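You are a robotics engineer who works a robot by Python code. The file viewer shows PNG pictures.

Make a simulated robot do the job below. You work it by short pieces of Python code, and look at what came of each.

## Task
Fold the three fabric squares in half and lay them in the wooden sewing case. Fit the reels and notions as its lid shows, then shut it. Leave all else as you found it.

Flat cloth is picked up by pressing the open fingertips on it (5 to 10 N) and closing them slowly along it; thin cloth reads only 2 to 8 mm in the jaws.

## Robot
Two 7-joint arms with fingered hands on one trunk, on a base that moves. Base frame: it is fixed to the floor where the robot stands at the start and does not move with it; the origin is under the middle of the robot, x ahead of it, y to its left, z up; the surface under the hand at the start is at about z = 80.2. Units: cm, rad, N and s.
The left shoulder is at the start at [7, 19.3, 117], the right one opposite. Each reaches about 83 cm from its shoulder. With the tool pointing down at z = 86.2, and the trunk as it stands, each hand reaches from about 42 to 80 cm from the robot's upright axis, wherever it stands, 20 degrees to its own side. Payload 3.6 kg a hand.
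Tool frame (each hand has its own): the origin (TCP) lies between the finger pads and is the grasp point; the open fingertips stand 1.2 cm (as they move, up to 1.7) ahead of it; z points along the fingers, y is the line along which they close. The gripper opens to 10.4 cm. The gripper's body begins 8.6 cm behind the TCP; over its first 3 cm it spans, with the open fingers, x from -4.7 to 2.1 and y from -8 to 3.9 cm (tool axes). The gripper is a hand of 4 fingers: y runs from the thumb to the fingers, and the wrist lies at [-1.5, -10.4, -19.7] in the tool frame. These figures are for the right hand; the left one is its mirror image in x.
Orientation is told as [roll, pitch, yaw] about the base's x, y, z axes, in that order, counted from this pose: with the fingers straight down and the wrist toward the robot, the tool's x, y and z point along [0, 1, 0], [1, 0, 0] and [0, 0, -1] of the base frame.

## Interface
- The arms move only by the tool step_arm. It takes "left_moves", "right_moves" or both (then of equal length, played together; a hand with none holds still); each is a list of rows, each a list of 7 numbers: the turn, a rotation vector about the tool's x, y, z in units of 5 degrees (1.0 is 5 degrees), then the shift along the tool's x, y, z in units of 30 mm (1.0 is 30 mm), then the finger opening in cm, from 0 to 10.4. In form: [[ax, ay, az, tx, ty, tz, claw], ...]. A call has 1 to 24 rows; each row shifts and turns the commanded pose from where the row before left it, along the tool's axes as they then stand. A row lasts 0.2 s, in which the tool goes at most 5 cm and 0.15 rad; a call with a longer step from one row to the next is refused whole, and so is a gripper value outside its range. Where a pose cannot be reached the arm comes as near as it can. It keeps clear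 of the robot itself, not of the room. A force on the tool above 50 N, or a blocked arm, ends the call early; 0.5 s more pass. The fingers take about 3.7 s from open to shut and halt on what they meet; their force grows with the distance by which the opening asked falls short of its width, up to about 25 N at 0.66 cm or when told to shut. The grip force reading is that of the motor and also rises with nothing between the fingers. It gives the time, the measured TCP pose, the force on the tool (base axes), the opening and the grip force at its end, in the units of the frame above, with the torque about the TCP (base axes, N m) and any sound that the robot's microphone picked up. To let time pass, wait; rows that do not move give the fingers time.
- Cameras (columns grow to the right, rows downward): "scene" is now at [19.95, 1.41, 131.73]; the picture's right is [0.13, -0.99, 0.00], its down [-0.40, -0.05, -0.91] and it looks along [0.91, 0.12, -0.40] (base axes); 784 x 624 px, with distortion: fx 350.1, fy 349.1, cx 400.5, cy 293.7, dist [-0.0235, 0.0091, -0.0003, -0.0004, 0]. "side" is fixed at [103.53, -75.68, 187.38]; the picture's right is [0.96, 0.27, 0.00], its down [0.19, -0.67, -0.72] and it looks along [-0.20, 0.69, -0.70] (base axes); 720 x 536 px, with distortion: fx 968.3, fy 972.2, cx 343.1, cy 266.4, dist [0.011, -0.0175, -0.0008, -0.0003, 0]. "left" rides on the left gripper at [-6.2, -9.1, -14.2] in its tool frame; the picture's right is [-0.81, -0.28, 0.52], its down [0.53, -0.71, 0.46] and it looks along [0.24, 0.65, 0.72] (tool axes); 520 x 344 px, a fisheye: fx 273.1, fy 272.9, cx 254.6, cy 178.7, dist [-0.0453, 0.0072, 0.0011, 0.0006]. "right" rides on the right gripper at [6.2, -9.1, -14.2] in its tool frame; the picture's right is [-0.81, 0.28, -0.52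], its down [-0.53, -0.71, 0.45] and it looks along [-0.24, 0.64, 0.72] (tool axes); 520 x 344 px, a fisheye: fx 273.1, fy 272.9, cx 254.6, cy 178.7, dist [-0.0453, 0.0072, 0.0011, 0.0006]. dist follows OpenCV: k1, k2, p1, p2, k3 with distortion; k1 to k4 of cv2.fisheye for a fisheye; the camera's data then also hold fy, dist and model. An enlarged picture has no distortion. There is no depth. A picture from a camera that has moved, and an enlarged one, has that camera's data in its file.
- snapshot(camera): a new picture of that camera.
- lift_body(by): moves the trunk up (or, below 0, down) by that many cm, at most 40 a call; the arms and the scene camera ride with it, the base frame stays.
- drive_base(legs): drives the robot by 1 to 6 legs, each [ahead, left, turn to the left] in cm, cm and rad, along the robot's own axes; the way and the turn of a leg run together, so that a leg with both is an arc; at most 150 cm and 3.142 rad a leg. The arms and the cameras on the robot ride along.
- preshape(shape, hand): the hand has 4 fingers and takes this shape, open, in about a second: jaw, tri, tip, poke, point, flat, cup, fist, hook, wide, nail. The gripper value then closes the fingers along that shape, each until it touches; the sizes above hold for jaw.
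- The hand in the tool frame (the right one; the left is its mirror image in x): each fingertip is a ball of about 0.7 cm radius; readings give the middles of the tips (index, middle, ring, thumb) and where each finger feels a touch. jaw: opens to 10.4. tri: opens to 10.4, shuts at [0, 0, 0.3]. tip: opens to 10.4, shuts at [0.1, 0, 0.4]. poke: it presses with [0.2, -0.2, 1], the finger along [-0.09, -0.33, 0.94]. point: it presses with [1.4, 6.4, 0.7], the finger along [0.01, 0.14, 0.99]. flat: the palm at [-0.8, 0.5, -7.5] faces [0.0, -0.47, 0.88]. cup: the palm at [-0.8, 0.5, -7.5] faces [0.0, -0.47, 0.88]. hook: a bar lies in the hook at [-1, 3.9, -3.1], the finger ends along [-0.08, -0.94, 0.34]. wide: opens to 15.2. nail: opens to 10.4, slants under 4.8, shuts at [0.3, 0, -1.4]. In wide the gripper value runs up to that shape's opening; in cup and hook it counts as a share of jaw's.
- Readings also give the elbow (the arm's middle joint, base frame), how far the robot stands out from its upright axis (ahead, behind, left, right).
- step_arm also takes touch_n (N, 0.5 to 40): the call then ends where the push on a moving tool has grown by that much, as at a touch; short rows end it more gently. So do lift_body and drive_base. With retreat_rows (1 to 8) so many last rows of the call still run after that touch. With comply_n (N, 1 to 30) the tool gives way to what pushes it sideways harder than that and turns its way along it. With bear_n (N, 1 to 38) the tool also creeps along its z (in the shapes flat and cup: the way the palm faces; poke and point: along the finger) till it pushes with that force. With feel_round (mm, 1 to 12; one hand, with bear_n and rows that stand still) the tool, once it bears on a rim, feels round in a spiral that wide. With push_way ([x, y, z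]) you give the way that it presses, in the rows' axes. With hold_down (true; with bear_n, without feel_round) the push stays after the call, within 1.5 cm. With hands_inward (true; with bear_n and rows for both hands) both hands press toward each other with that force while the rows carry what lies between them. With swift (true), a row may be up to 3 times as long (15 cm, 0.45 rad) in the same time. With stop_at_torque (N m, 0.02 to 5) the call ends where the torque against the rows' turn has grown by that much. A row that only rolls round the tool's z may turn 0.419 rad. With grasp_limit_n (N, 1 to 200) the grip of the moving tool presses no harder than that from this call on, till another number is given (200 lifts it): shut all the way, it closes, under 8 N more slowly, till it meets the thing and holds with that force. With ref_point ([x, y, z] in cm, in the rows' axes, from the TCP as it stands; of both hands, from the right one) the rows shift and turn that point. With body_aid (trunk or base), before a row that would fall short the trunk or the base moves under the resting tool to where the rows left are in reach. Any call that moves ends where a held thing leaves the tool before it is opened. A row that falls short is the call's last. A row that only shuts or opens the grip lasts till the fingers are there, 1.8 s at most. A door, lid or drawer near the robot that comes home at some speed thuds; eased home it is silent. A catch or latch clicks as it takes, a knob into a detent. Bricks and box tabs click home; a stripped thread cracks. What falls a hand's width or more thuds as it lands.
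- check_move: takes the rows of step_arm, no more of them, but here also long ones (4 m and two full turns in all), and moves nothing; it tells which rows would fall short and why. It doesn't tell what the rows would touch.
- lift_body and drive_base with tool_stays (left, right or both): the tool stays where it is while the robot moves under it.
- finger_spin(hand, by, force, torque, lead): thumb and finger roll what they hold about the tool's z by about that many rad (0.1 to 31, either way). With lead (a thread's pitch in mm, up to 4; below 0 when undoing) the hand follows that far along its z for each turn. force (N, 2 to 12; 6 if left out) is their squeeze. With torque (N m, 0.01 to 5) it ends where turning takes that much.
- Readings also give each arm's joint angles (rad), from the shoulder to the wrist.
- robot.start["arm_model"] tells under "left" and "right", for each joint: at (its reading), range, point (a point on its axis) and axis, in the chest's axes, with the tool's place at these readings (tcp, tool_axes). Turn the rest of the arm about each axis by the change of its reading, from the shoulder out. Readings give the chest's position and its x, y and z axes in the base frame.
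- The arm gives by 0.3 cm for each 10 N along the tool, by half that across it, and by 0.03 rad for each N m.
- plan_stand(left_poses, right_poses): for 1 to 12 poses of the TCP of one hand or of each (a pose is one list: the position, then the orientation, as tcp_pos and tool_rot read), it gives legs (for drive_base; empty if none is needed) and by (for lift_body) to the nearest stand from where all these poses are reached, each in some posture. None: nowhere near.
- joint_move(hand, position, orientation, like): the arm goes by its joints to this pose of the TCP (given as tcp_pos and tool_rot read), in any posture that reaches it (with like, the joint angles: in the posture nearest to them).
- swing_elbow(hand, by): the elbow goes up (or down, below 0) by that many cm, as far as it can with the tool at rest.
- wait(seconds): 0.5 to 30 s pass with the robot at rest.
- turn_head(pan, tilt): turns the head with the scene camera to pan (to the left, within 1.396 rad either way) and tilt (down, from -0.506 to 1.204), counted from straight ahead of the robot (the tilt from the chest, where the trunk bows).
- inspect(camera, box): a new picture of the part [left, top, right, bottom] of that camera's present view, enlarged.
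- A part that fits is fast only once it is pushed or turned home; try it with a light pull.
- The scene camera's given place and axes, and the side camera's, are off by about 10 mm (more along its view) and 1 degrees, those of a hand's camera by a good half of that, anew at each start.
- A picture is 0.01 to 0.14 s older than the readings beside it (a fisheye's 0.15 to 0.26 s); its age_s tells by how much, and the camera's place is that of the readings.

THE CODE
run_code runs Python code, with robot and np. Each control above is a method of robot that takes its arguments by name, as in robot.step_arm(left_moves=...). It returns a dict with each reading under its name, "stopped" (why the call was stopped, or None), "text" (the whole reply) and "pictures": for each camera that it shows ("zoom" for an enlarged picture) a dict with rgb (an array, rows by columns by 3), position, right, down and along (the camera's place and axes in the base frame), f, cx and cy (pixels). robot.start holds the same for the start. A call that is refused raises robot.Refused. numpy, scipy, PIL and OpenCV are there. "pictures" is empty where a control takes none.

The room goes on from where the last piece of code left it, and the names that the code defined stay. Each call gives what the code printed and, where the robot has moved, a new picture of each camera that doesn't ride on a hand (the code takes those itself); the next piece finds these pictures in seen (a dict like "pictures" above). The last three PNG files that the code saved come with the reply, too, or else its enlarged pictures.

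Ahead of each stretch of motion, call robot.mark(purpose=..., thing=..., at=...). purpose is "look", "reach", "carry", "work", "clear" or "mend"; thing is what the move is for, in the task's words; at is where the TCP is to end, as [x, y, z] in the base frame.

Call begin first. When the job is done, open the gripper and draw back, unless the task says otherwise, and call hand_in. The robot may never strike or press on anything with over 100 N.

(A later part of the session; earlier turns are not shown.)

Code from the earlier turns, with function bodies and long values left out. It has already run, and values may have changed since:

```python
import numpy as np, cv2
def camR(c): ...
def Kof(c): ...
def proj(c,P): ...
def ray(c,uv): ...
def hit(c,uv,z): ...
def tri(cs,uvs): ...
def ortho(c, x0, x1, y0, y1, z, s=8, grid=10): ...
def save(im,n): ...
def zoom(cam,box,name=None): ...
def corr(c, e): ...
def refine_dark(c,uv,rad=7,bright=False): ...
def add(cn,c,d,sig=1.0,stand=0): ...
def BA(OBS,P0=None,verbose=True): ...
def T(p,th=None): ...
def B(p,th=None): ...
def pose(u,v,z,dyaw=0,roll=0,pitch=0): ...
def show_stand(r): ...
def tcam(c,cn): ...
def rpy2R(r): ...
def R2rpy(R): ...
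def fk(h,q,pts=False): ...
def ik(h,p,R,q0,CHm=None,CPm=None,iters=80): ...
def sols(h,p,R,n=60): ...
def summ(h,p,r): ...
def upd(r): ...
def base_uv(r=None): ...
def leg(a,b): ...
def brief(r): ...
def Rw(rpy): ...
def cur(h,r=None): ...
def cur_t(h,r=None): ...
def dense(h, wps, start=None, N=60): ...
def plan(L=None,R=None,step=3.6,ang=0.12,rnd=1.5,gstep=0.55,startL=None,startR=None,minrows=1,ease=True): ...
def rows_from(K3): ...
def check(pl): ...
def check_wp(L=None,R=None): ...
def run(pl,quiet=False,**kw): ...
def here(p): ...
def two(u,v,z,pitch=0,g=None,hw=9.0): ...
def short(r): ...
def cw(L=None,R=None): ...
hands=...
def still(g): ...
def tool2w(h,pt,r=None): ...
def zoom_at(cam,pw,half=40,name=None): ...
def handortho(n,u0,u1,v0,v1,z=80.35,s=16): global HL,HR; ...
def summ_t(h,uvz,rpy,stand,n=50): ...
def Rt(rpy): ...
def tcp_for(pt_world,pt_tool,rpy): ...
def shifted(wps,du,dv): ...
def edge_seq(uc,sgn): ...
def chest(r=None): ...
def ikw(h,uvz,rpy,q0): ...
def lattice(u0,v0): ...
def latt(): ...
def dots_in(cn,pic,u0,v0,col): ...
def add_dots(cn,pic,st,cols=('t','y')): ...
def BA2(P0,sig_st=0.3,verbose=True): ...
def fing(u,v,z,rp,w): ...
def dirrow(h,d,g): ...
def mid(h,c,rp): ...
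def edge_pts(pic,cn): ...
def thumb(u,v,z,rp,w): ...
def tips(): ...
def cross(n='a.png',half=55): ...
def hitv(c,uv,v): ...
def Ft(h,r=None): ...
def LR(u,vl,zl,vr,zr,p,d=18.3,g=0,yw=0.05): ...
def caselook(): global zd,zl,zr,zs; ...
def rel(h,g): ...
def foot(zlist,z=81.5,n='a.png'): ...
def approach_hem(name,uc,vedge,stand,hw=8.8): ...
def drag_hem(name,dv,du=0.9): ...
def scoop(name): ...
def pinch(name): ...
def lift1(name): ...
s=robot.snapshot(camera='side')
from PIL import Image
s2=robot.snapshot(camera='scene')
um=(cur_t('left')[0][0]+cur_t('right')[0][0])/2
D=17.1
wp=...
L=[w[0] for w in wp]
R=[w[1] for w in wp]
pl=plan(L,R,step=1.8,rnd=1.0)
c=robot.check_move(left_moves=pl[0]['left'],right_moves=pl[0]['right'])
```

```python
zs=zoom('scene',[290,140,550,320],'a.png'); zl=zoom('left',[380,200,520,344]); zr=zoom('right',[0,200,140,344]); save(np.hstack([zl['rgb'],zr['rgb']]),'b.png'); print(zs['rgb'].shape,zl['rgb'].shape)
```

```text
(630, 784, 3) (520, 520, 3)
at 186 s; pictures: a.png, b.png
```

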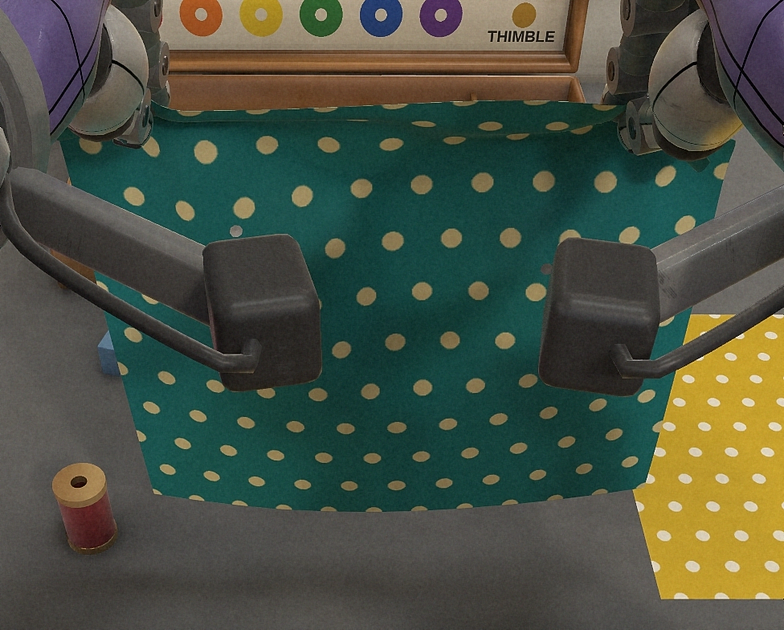

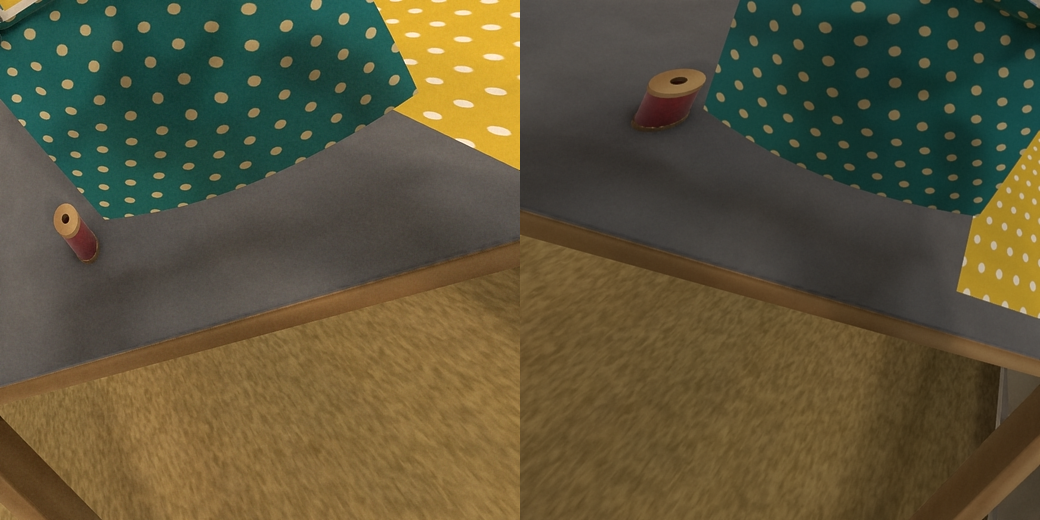

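```python
cs=[tcam(zs,'scene'),tcam(zl,'left'),tcam(zr,'right')]
print(tri(cs,[(154,493),(104,219),(704-520,108)]))
print(tri(cs,[(647,488),(416,91),(979-520,216)]))
print(hitv(cs[0],[(400,512)],-19),hitv(cs[0],[(400,512)],-18))
print(tri(cs,[(79,482),(66,218),(679-520,80)]))
```

```text
(array([ 84.03203937, -17.03543819,  87.50952987]), [0.06, 0.08, 0.07])
(array([109.13907126, -17.12403027,  88.08550897]), [0.06, 0.03, 0.06])
[[ 96.52464183 -19.          88.42424316]] [[ 96.63016248 -18.          87.26713368]]
(array([ 79.43098041, -14.24668097,  85.33026463]), [0.02, 0.03, 0.03])
at 186 s; pictures: none, as the robot has not moved
```

```python
UM=88.7
robot.mark(purpose='carry',thing='teal fabric square',at=list(B([UM-D/2,24.3,101.3])))
um=(cur_t('left')[0][0]+cur_t('right')[0][0])/2
b=base_uv(); r=upd(robot.drive_base(legs=[leg(b,np.array([b[0]+UM-um,-47.0,np.pi/2]))])); brief(r)
wp=[LR(UM,4.8,105.4,4.8,105.4,-0.66,d=D),LR(UM,11,104.4,11,104.4,-0.64,d=D),LR(UM,16,102.8,16,102.8,-0.62,d=D),LR(UM,22.0,101.5,22.0,101.5,-0.58,d=D)]
L=[w[0] for w in wp]; R=[w[1] for w in wp]
pl=plan(L,R,step=1.3,rnd=0.8)
c=robot.check_move(left_moves=pl[0]['left'][:24],right_moves=pl[0]['right'][:24]); short(c)
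if 'short' not in c['text'] and not r['stopped']:
    run(pl); hands('a.png')
```

```text
t=188.3 stopped=None base=[ 85.83  -46.925   1.579]
 l uvz=[ 79.76   4.97 109.99] rpy=[-0.002 -0.702 -0.051] F=[ 0.3 -1.3 -1. ] w=0.00 gf=10.1 elbow=[ 62. -20.  94.] q=[ 1.15  0.21 -0.58  2.42 -0.18 -1.7   0.54]
 r uvz=[ 96.81   5.01 110.  ] rpy=[ 0.    -0.707  0.052] F=[-0.2 -0.1  0.3] w=0.00 gf=10.6 elbow=[115. -21.  95.] q=[ 1.11  0.38 -0.46  2.48 -0.01 -1.65  0.57]
chest position: [72.17, -62.72, 118.02]
    every row is in reach
t=193.3 stopped=None base=[ 85.819 -46.886   1.579]
 l uvz=[ 80.16  21.86 101.55] rpy=[-0.002 -0.585 -0.045] F=[ 0.8 -1.1 -0.8] w=0.00 gf=10.1 elbow=[ 62. -17.  97.] q=[ 1.29  0.21 -0.61  1.69 -0.04 -1.18  0.63]
 r uvz=[ 97.18  21.86 101.5 ] rpy=[ 0.    -0.585  0.051] F=[ 0.1 -0.2 -0.1] w=0.00 gf=9.8 elbow=[113. -18.  96.] q=[ 1.22  0.3  -0.48  1.75  0.06 -1.15  0.52]
left joints allow a turn about the tool's z of: [2.443, -1.222] | right joints allow a turn about the tool's z of: [1.047, -2.618] | chest position: [72.17, -62.75, 118.01]
at 193 s; pictures: scene, side, a.png
```

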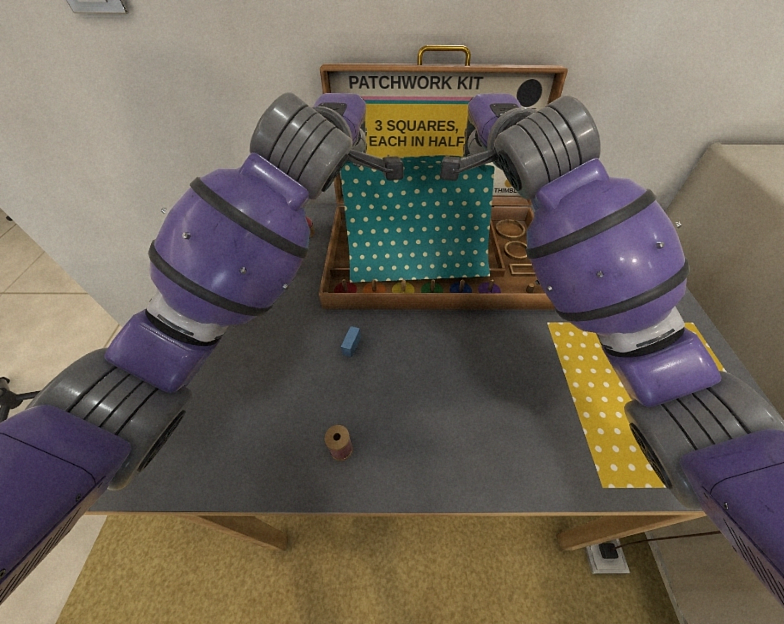

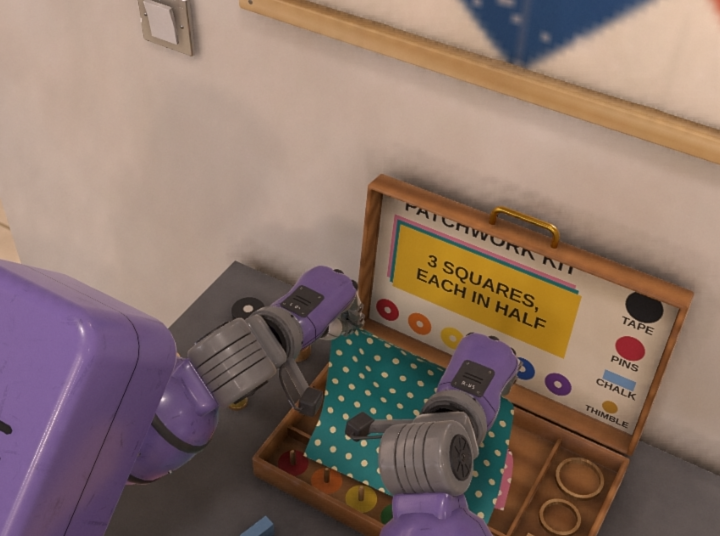

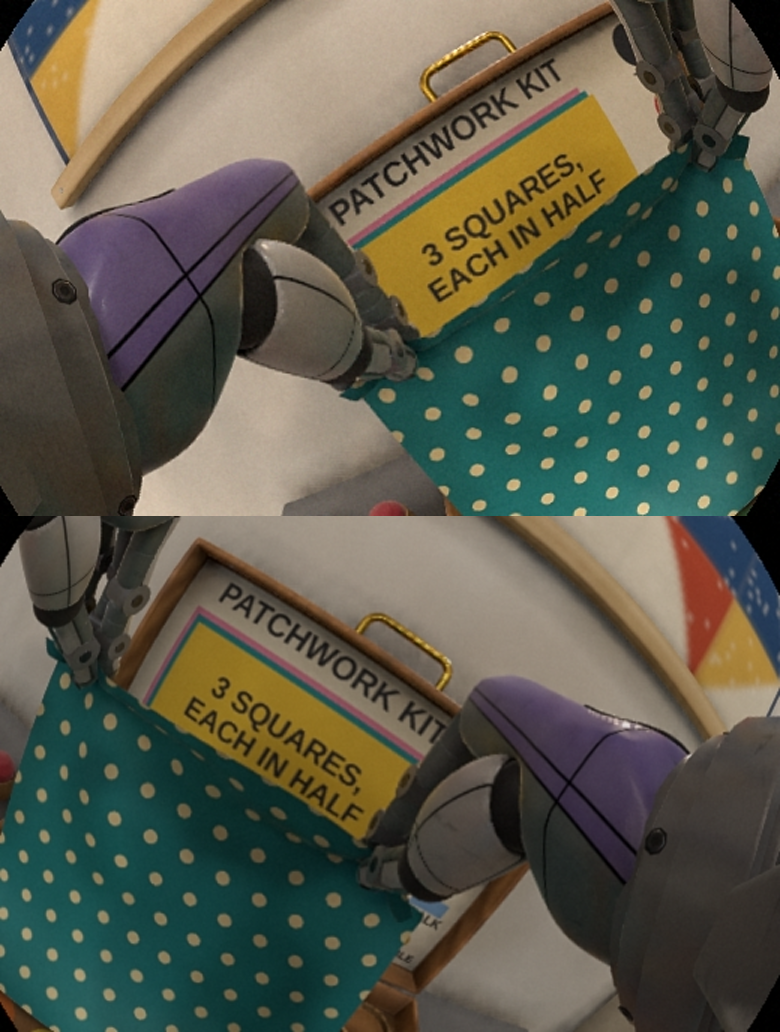

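```python
zs=zoom('scene',[315,200,545,315],'a.png'); zl=zoom('left',[380,200,520,344]); zr=zoom('right',[0,200,140,344]); save(np.hstack([zl['rgb'],zr['rgb']]),'b.png'); zd=zoom('side',[260,340,540,535],'c.png')
```

```text
at 193 s; pictures: a.png, b.png, c.png
```

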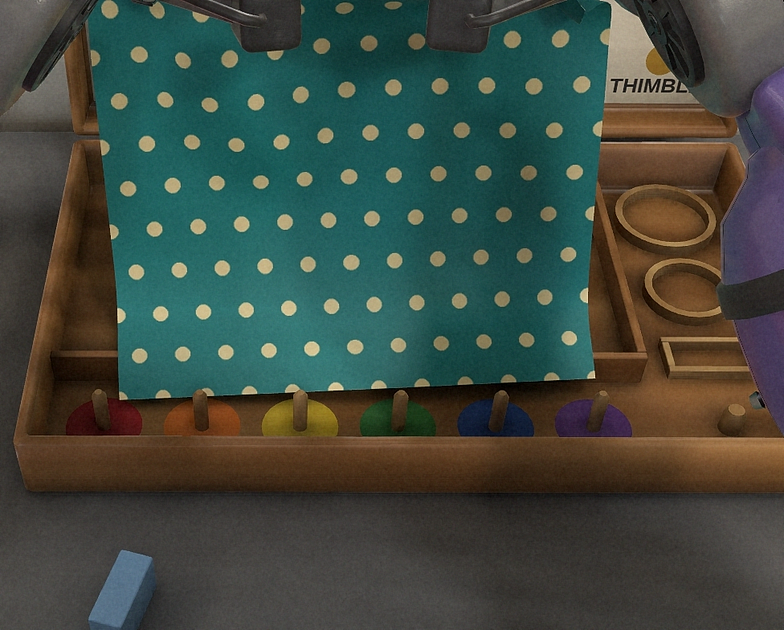

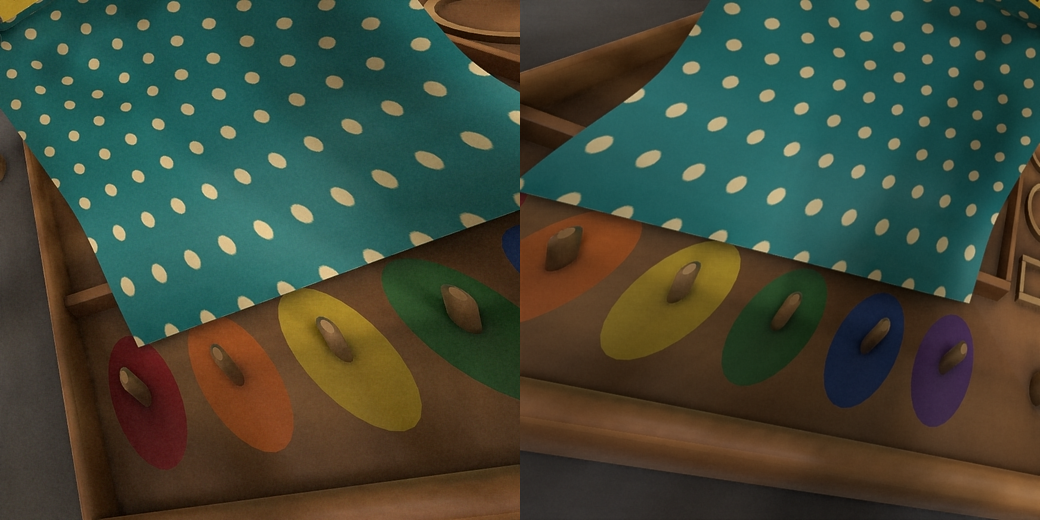

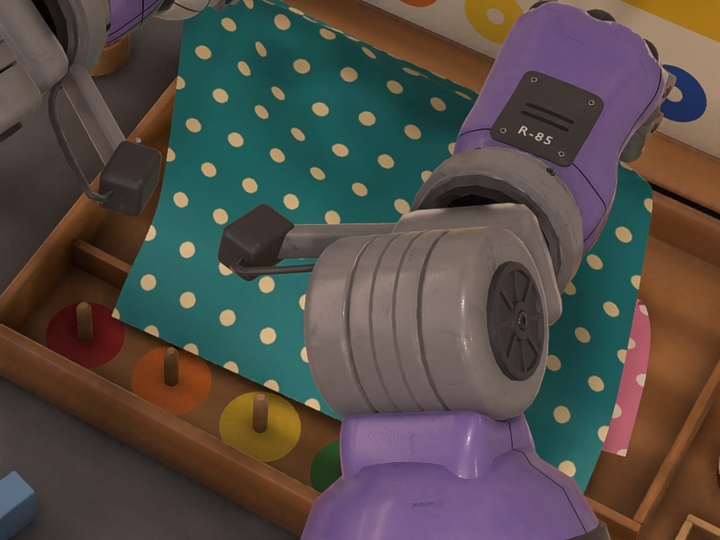

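```python
cs=[tcam(zs,'scene'),tcam(zl,'left'),tcam(zr,'right'),tcam(zd,'side')]
print(tri([cs[0],cs[1],cs[3]],[(120,400),(139,348),(111,315)]))
print(tri([cs[0],cs[2]],[(595,378),(971-520,303)]))
print('pegs',tri([cs[0],cs[1],cs[3]],[(98,393),(124,372),(84,305)]),tri([cs[0],cs[2]],[(603,394),(962-520,346)]))
```

```text
(array([77.86219204, 13.93319258, 82.2286926 ]), [0.07, 0.06, 0.12])
(array([102.70509282,  14.88007075,  83.05103904]), [0.09, 0.09])
pegs (array([77.03938351, 12.8615865 , 83.84152913]), [0.03, 0.08, 0.11]) (array([102.48997559,  12.87100367,  83.91242181]), [0.03, 0.03])
at 193 s; pictures: none, as the robot has not moved
```

```python
UM=88.5
wp=[LR(UM,26.0,101.6,25.3,101.3,-0.55,d=D)]
L=[w[0] for w in wp]; R=[w[1] for w in wp]
pl=plan(L,R,step=1.0,rnd=0.5)
run(pl)
def look4():
    global zs,zl,zr,zd
    zs=zoom('scene',[315,200,545,315],'a.png'); zl=zoom('left',[380,200,520,344]); zr=zoom('right',[0,200,140,344]); save(np.hstack([zl['rgb'],zr['rgb']]),'b.png'); zd=zoom('side',[260,340,540,535],'c.png')
look4()
```

```text
t=195.1 stopped=None base=[ 85.819 -46.886   1.579]
 l uvz=[ 79.97  26.02 101.56] rpy=[-0.002 -0.548 -0.052] F=[ 0.9 -1.  -0.4] w=0.00 gf=9.7 elbow=[ 62. -14. 101.] q=[ 1.42  0.21 -0.66  1.46  0.05 -1.09  0.65]
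 r uvz=[ 97.11  25.31 101.27] rpy=[ 0.003 -0.55   0.051] F=[-0.1 -0.1  0.1] w=0.00 gf=9.9 elbow=[112. -16.  98.] q=[ 1.31  0.26 -0.48  1.56  0.09 -1.09  0.49]
left joints allow a turn about the tool's z of: [1.745, -1.571] | right joints allow a turn about the tool's z of: [1.222, -1.92] | chest position: [72.17, -62.75, 118.04]
at 195 s; pictures: scene, side, a.png, b.png, c.png
```

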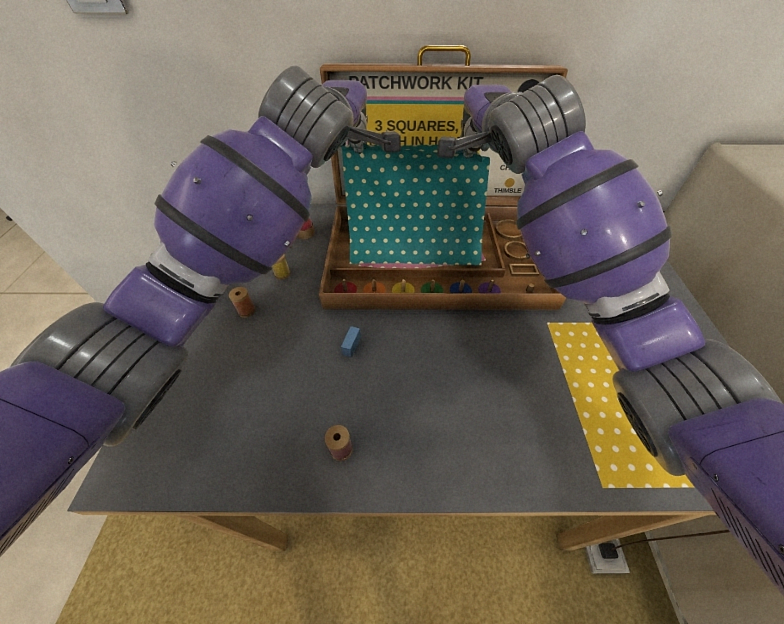

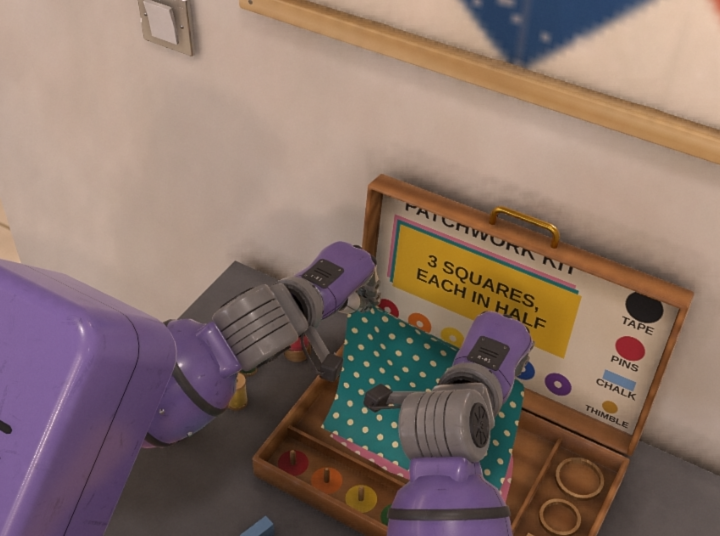

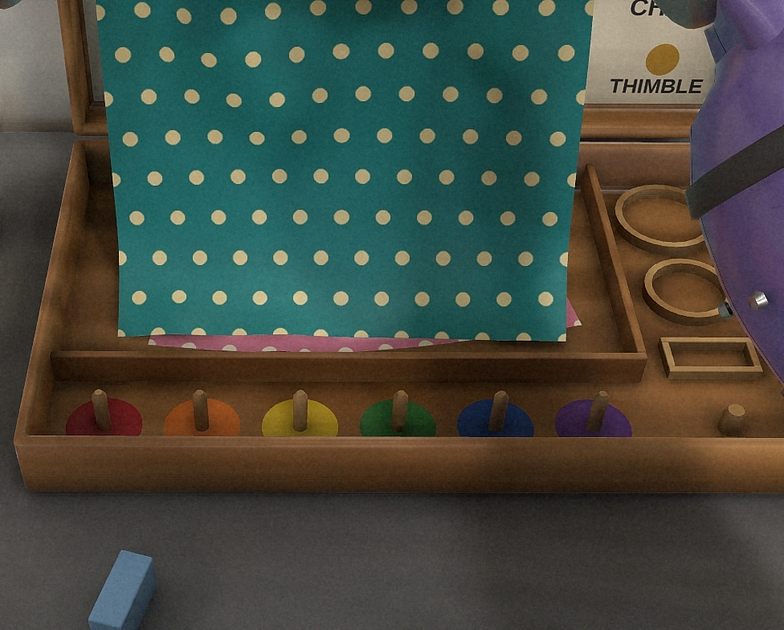

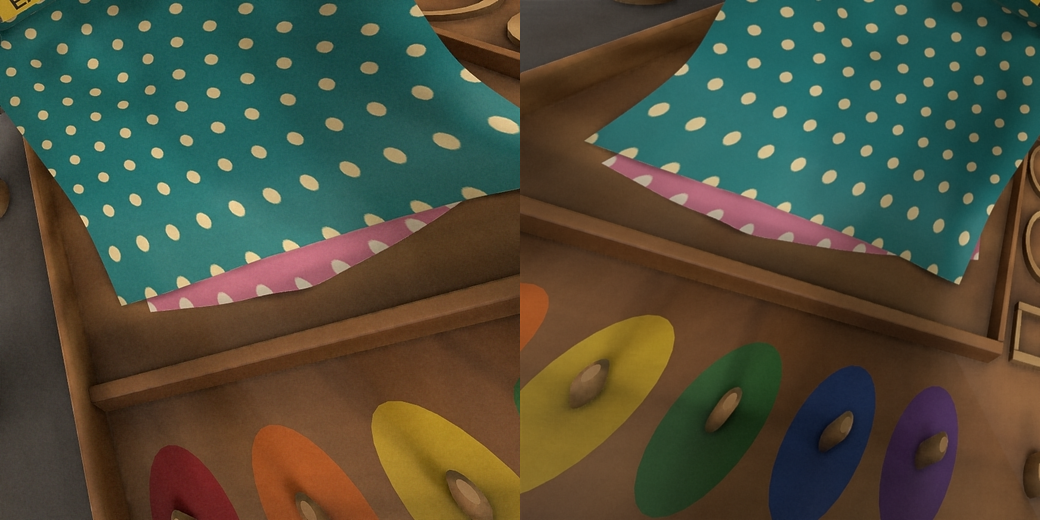

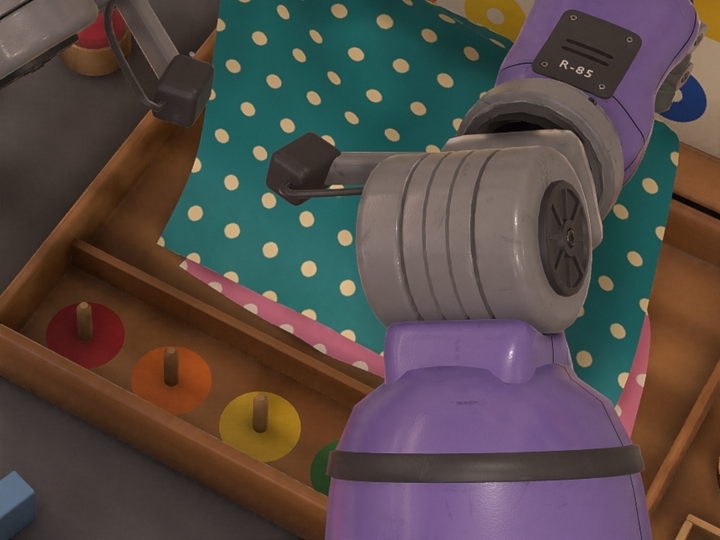

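```python
cs=[tcam(zs,'scene'),tcam(zl,'left'),tcam(zr,'right'),tcam(zd,'side')]
print(tri(cs,[(118,336),(121,306),(585-520,141),(157,243)]))
print(tri([cs[0],cs[2]],[(566,341),(960-520,285)]))
print('pink corner',tri(cs,[(148,345),(151,312),(602-520,163),(179,266)]))
cross('a.png',70); z=zoom('side',[320,270,420,370],'b.png'); z2=zoom('scene',[325,110,525,200],'c.png')
```

```text
(array([77.16922468, 19.37407557, 81.49949345]), [0.02, 0.04, 0.15, 0.1])
(array([101.91210485,  18.68083795,  82.0318134 ]), [0.05, 0.05])
pink corner (array([78.88052175, 18.80842134, 81.40173086]), [0.01, 0.04, 0.1, 0.11])
at 195 s; pictures: a.png, b.png, c.png
```

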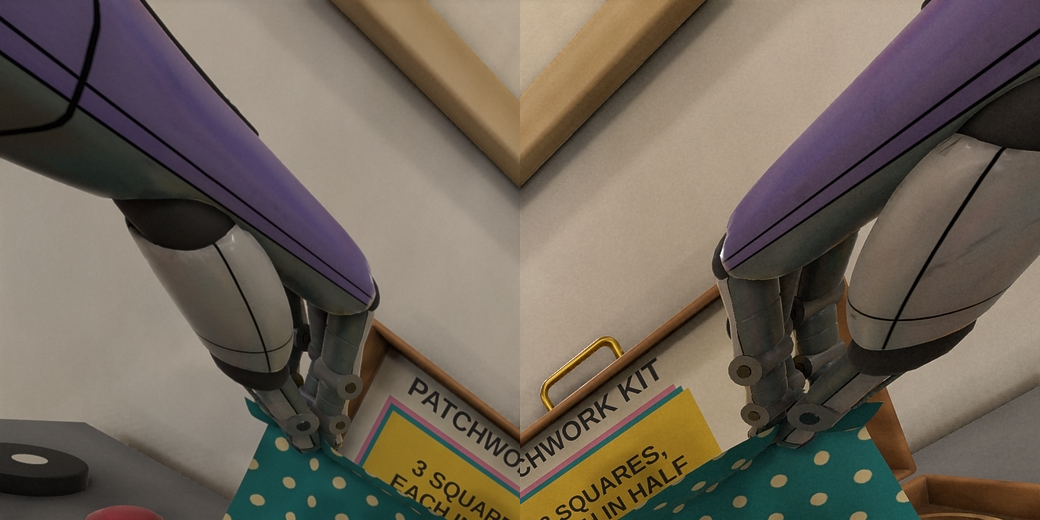

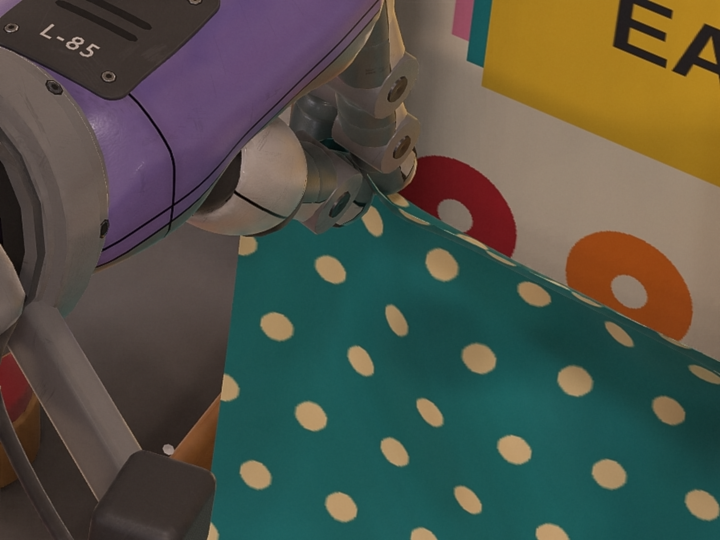

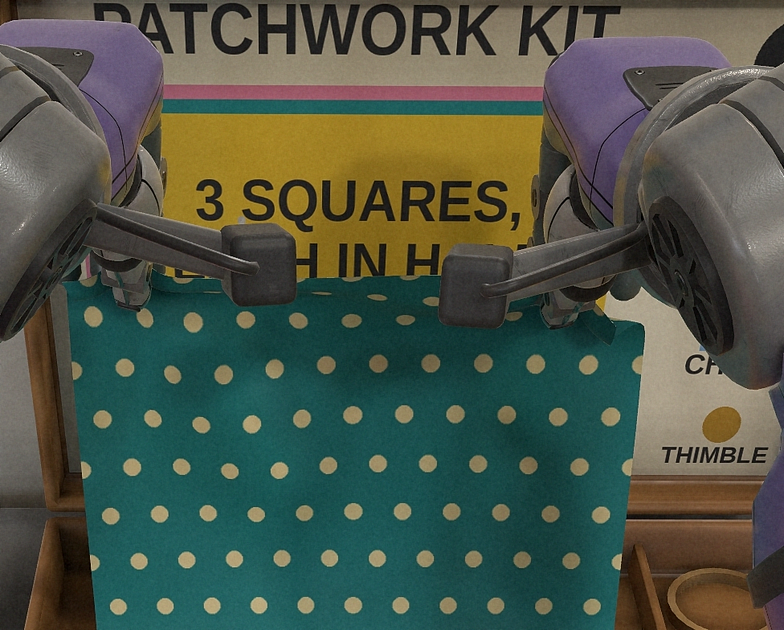

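```python
c2=tcam(z2,'scene'); print(hitv(c2,[(64,283)],26),hitv(c2,[(645,322)],25.3))
path=[(28.3,98,-0.52),(30,94.8,-0.5),(29.3,92.9,-0.5),(26.5,91,-0.5),(23.5,88.6,-0.5),(21.0,86.2,-0.5),(19.5,84.8,-0.5)]
UM=88.7
wp=[LR(UM,v+0.3,z,v-0.3,z,p,d=D) for v,z,p in path]
L=[w[0] for w in wp]; R=[w[1] for w in wp]
pl=plan(L,R,step=1.15,rnd=0.6); print(len(pl[0]['left']))
c=robot.check_move(left_moves=pl[0]['left'][:24],right_moves=pl[0]['right'][:24]); short(c)
if 'short' not in c['text']:
    robot.mark(purpose='work',thing='teal fabric square',at=list(B(L[-1][0])))
    run(pl); caselook()
```

```text
[[ 77.19833885  26.         101.03146793]] [[101.03323357  25.3         99.8888695 ]]
22
    every row is in reach
t=200.2 stopped=None base=[ 85.819 -46.886   1.579]
 l uvz=[80.11 19.76 84.85] rpy=[ 0.005 -0.501 -0.056] F=[ 0.6 -0.8 -0.5] w=0.00 gf=10.1 elbow=[ 61. -22.  92.] q=[ 1.06  0.25 -0.7   1.53 -0.2  -0.91  0.81]
 r uvz=[97.3  19.14 84.89] rpy=[-0.003 -0.499  0.049] F=[-0.3  0.1 -0.1] w=0.00 gf=10.2 elbow=[113. -24.  91.] q=[ 0.94  0.29 -0.51  1.62 -0.11 -0.87  0.62]
left joints allow a turn about the tool's z of: [1.047, -2.094] | right joints allow a turn about the tool's z of: [1.222, -3.316] | chest position: [72.17, -62.76, 118.07]
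at 200 s; pictures: scene, side, a.png, b.png, c.png
```

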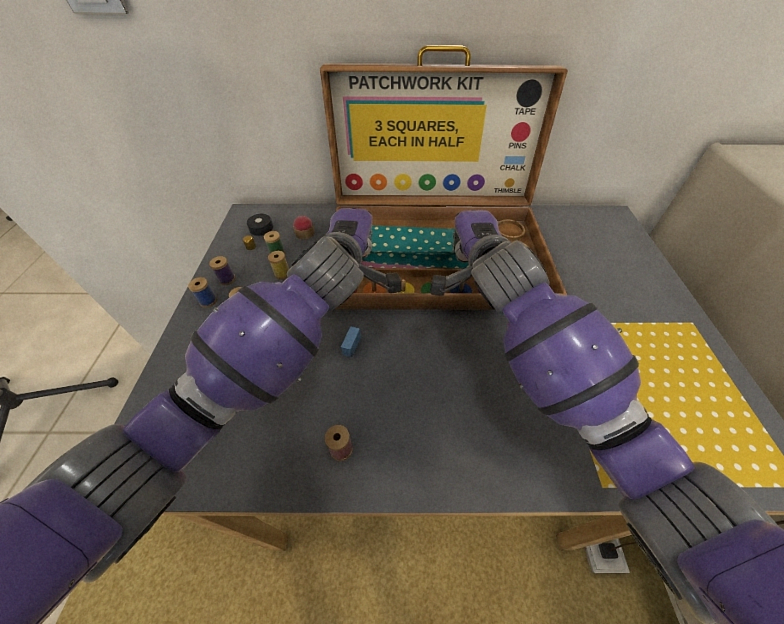

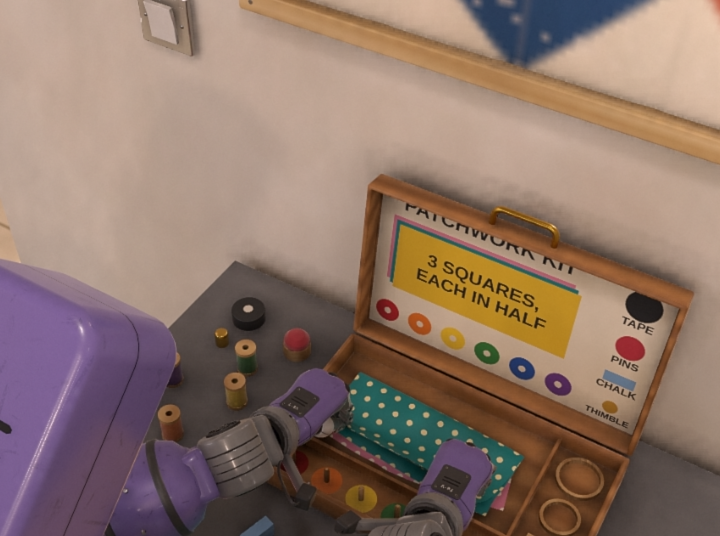

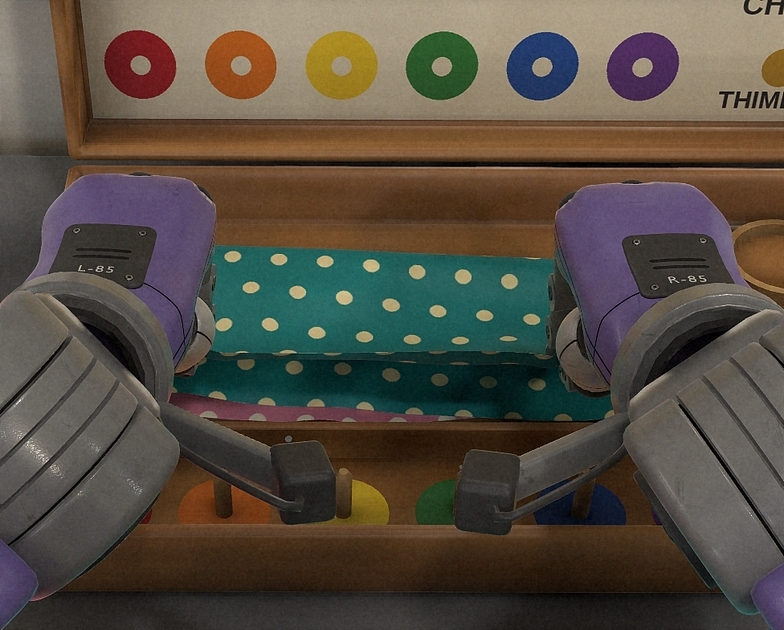

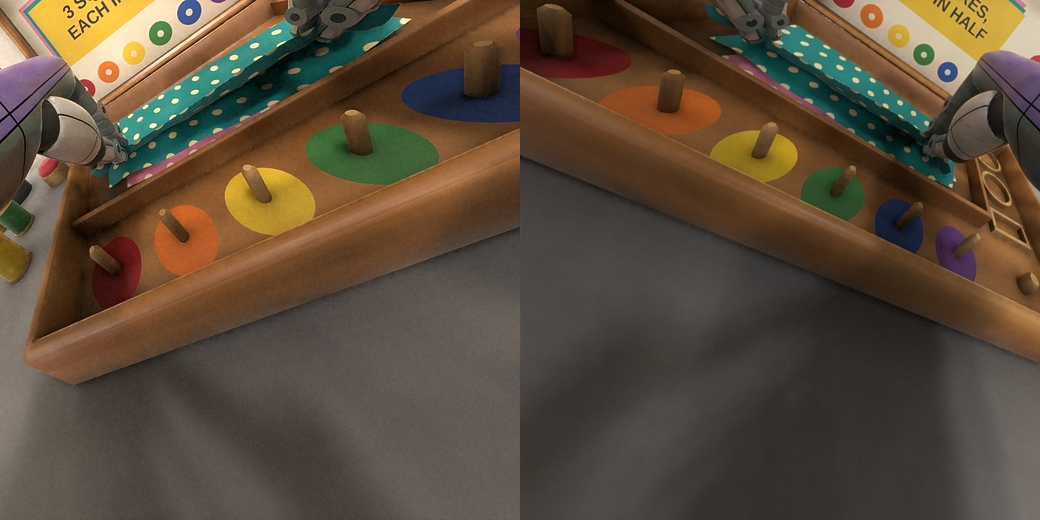

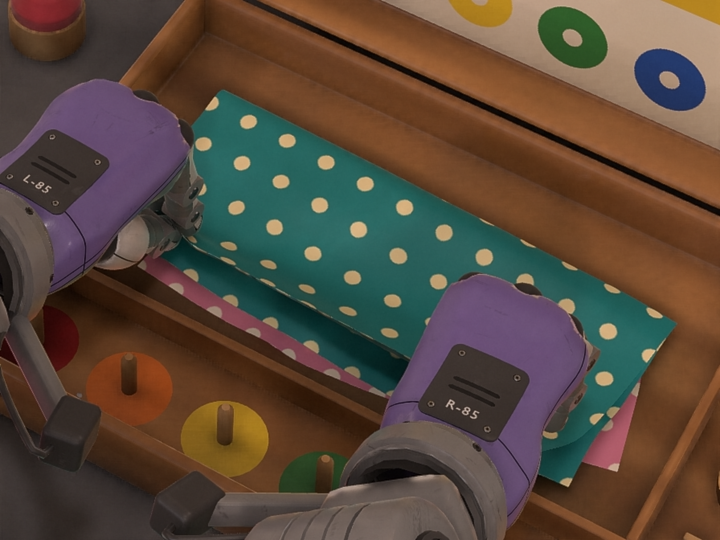

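```python
zl2=zoom('left',[390,60,510,180]); zr2=zoom('right',[10,60,130,180]); save(np.hstack([zl2['rgb'],zr2['rgb']]),'a.png')
zl3=zoom('left',[230,120,440,300]); zr3=zoom('right',[80,120,290,300]); save(np.hstack([zl3['rgb'],zr3['rgb']]),'b.png')
cs=[tcam(zs,'scene'),tcam(zl,'left'),tcam(zr,'right'),tcam(zd,'side')]
print('fold',hit(cs[3],[(219,91),(677,323)],82.3)); print('low edge',hit(cs[3],[(569,487)],81.9))
```

```text
fold [[ 76.96690421  29.55266252  82.3       ]
 [102.29928086  28.73811865  82.3       ]]
low edge [[101.65708822  18.44455247  81.9       ]]
at 200 s; pictures: a.png, b.png
```

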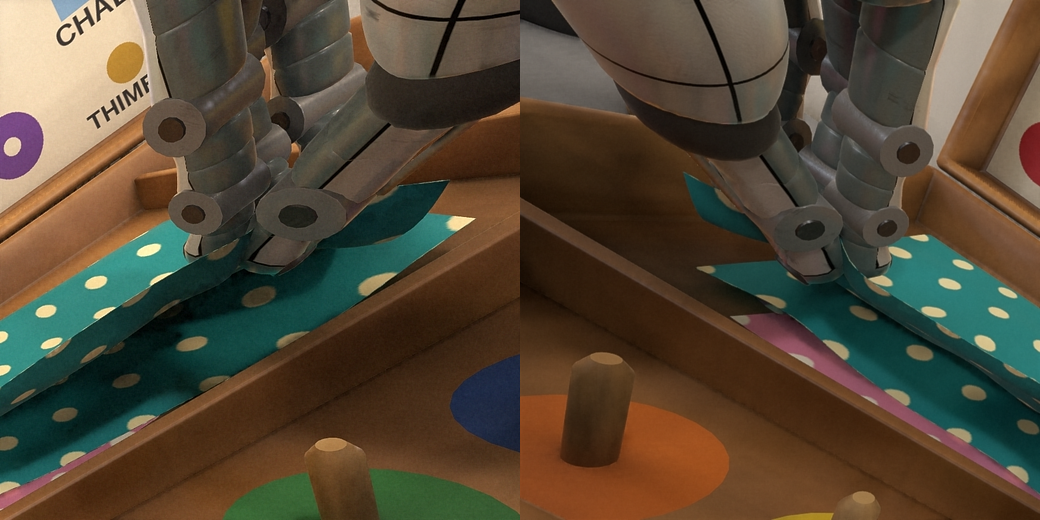

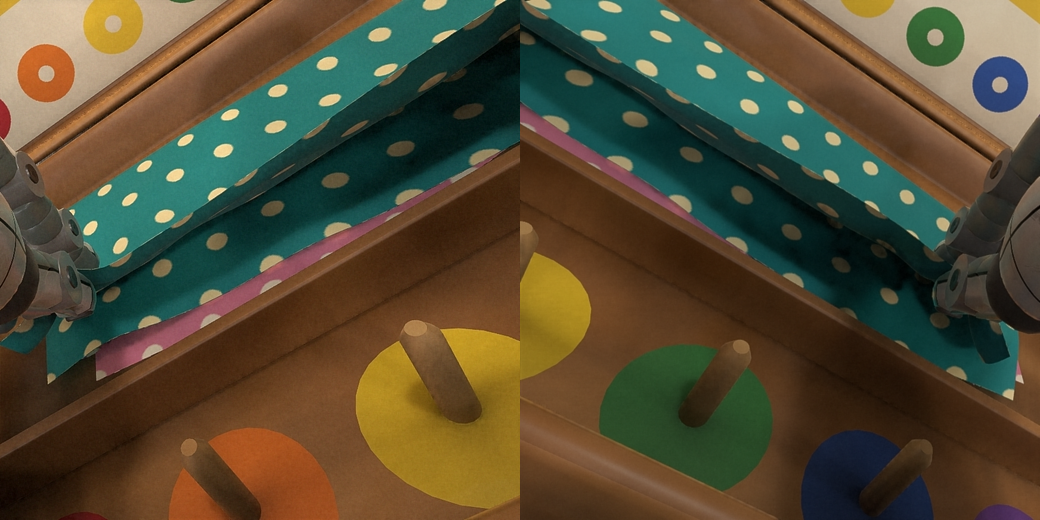

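```python
cl2,cr2,cl3,cr3=tcam(zl2,'left'),tcam(zr2,'right'),tcam(zl3,'left'),tcam(zr3,'right')
print('low R',tri([cl2,cr3],[(476,218),(1013-520,400)]),'low L',tri([cr2,cl3],[(697-520,267),(47,384)]))
print('hem R',tri([cl2,cr3],[(449,181),(1010-520,355)]),tri([cl2,cr3],[(449,181),(985-520,363)]))
save(np.vstack([ortho(cs[3],73,106,15,34,82.8,28,grid=2.5),ortho(cs[0],73,106,15,34,82.8,28,grid=2.5)]),'a.png')
z=zoom('side',[470,425,550,525],'b.png'); z2=zoom('side',[315,360,395,450],'c.png')
```

```text
low R (array([101.78430319,  17.96162318,  82.12742699]), [0.01, 0.01]) low L (array([77.04324405, 19.43455393, 81.53140609]), [0.01, 0.01])
hem R (array([99.67919062, 16.66492685, 84.56401361]), [0.01, 0.01]) (array([98.55333663, 15.56609755, 84.99994895]), [0.29, 0.29])
at 200 s; pictures: a.png, b.png, c.png
```

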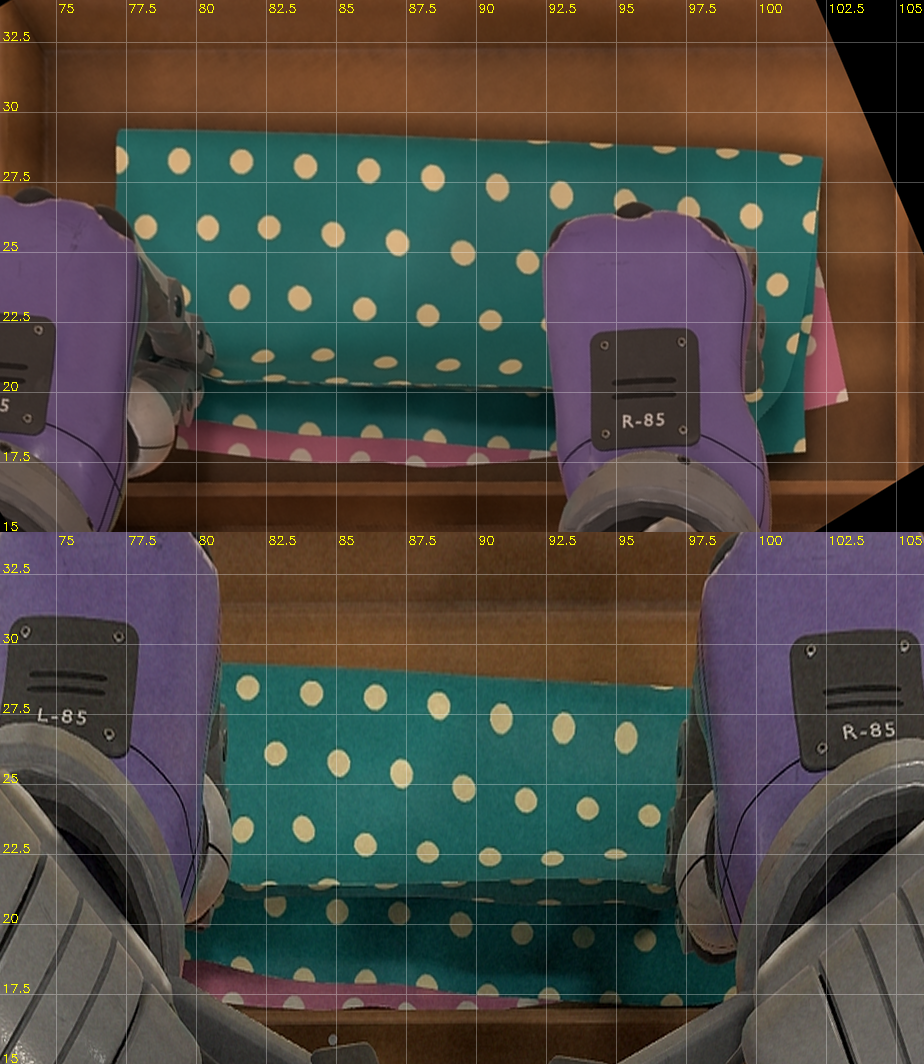

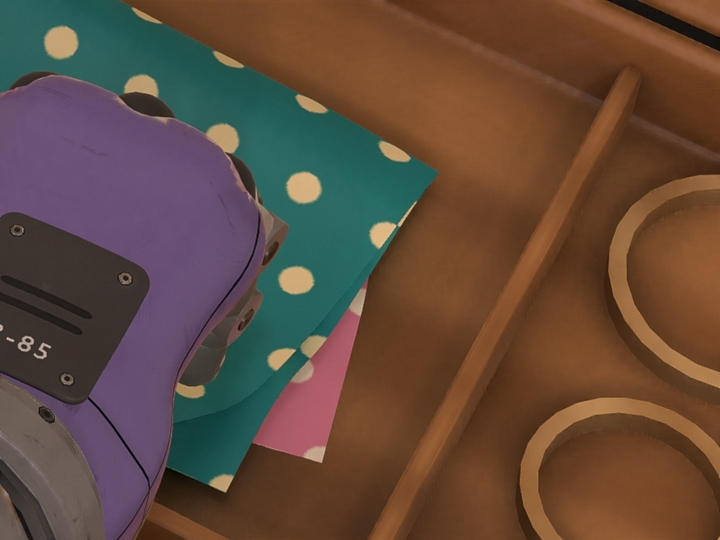

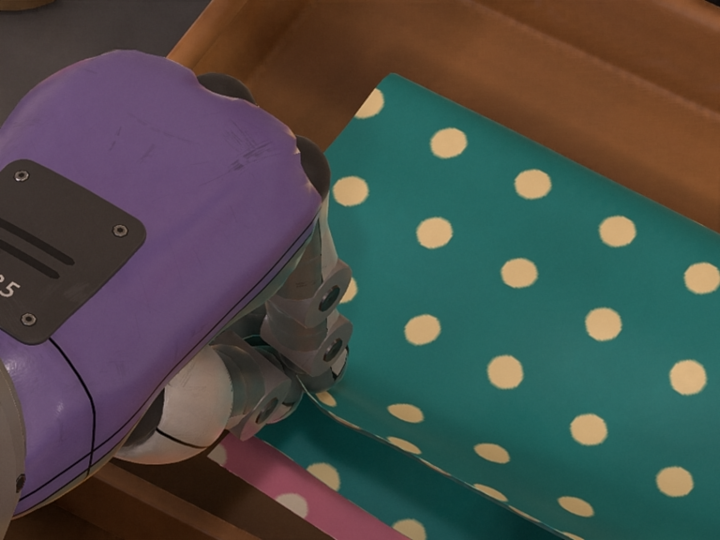

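```python
def rayvz(c,uv):
    d=ray(c,uv)[0]; return c['position'],d
def line_tri(items):
    A=[];b=[]
    for c,uv in items:
        o,d=rayvz(c,uv); n=np.array([d[2],-d[1]]); n/=np.linalg.norm(n); A.append(n); b.append(n@o[1:])
    x,res,_,_=np.linalg.lstsq(np.array(A),np.array(b),rcond=None)
    us=[round(float(rayvz(c,uv)[0][0]+rayvz(c,uv)[1][0]*(x[0]-rayvz(c,uv)[0][1])/rayvz(c,uv)[1][1]),1) for c,uv in items]
    return np.round(x,2),us,np.round(np.array(A)@x-b,2)
print('hem',line_tri([(cs[0],(385,353)),(cl3,(315,126)),(cr3,(720-520,137)),(cs[3],(320,303))]))
# upper layer dots: side (zd) <-> scene (zs)
for a,b_ in [((359,230),(345,297)),((367,183),(372,266)),((353,278),(364,336)),((391,303),(412,338)),((398,256),(392,305)),((404,207),(418,273)),((306,283),(0,0))]:
    if b_[0]: print(a,tri([cs[3],cs[0]],[a,b_]))
for p in [(87,22.8,83),(87,25.4,83),(86,28,83)]: print(proj(cl3,p),proj(cr3,p)+[520,0])
```

```text
hem (array([19.86, 84.13]), [89.1, 89.6, 88.2, 88.1], array([ 0.07,  0.27, -0.31, -0.03]))
(359, 230) (array([87.35340529, 25.11741402, 83.06374932]), [0.03, 0.03])
(367, 183) (array([87.96431671, 25.13887683, 85.73562825]), [0.92, 0.92])
(353, 278) (array([88.26338294, 22.88031815, 82.56080554]), [0.01, 0.01])
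(391, 303) (array([90.50888052, 22.41347724, 82.8349825 ]), [0.03, 0.03])
(398, 256) (array([89.58468329, 24.93020288, 82.76924815]), [0.06, 0.06])
(404, 207) (array([90.08497382, 24.81039142, 85.65778761]), [0.95, 0.95])
[[230.91613163 171.37897907]] [[720.06575965 110.82199682]]
[[209.28647577 148.89801094]] [[748.05414118  94.21715715]]
[[174.05598283 142.78025743]] [[752.17126031  68.38003417]]
at 200 s; pictures: none, as the robot has not moved
```

```python
z=zoom('scene',[560,310,784,500],'a.png')
zl4=zoom('left',[300,130,400,230]); zr4=zoom('right',[120,130,220,230]); save(np.hstack([zl4['rgb'],zr4['rgb']]),'b.png')
z2=zoom('scene',[375,225,460,280],'c.png')
```

```text
at 200 s; pictures: a.png, b.png, c.png
```

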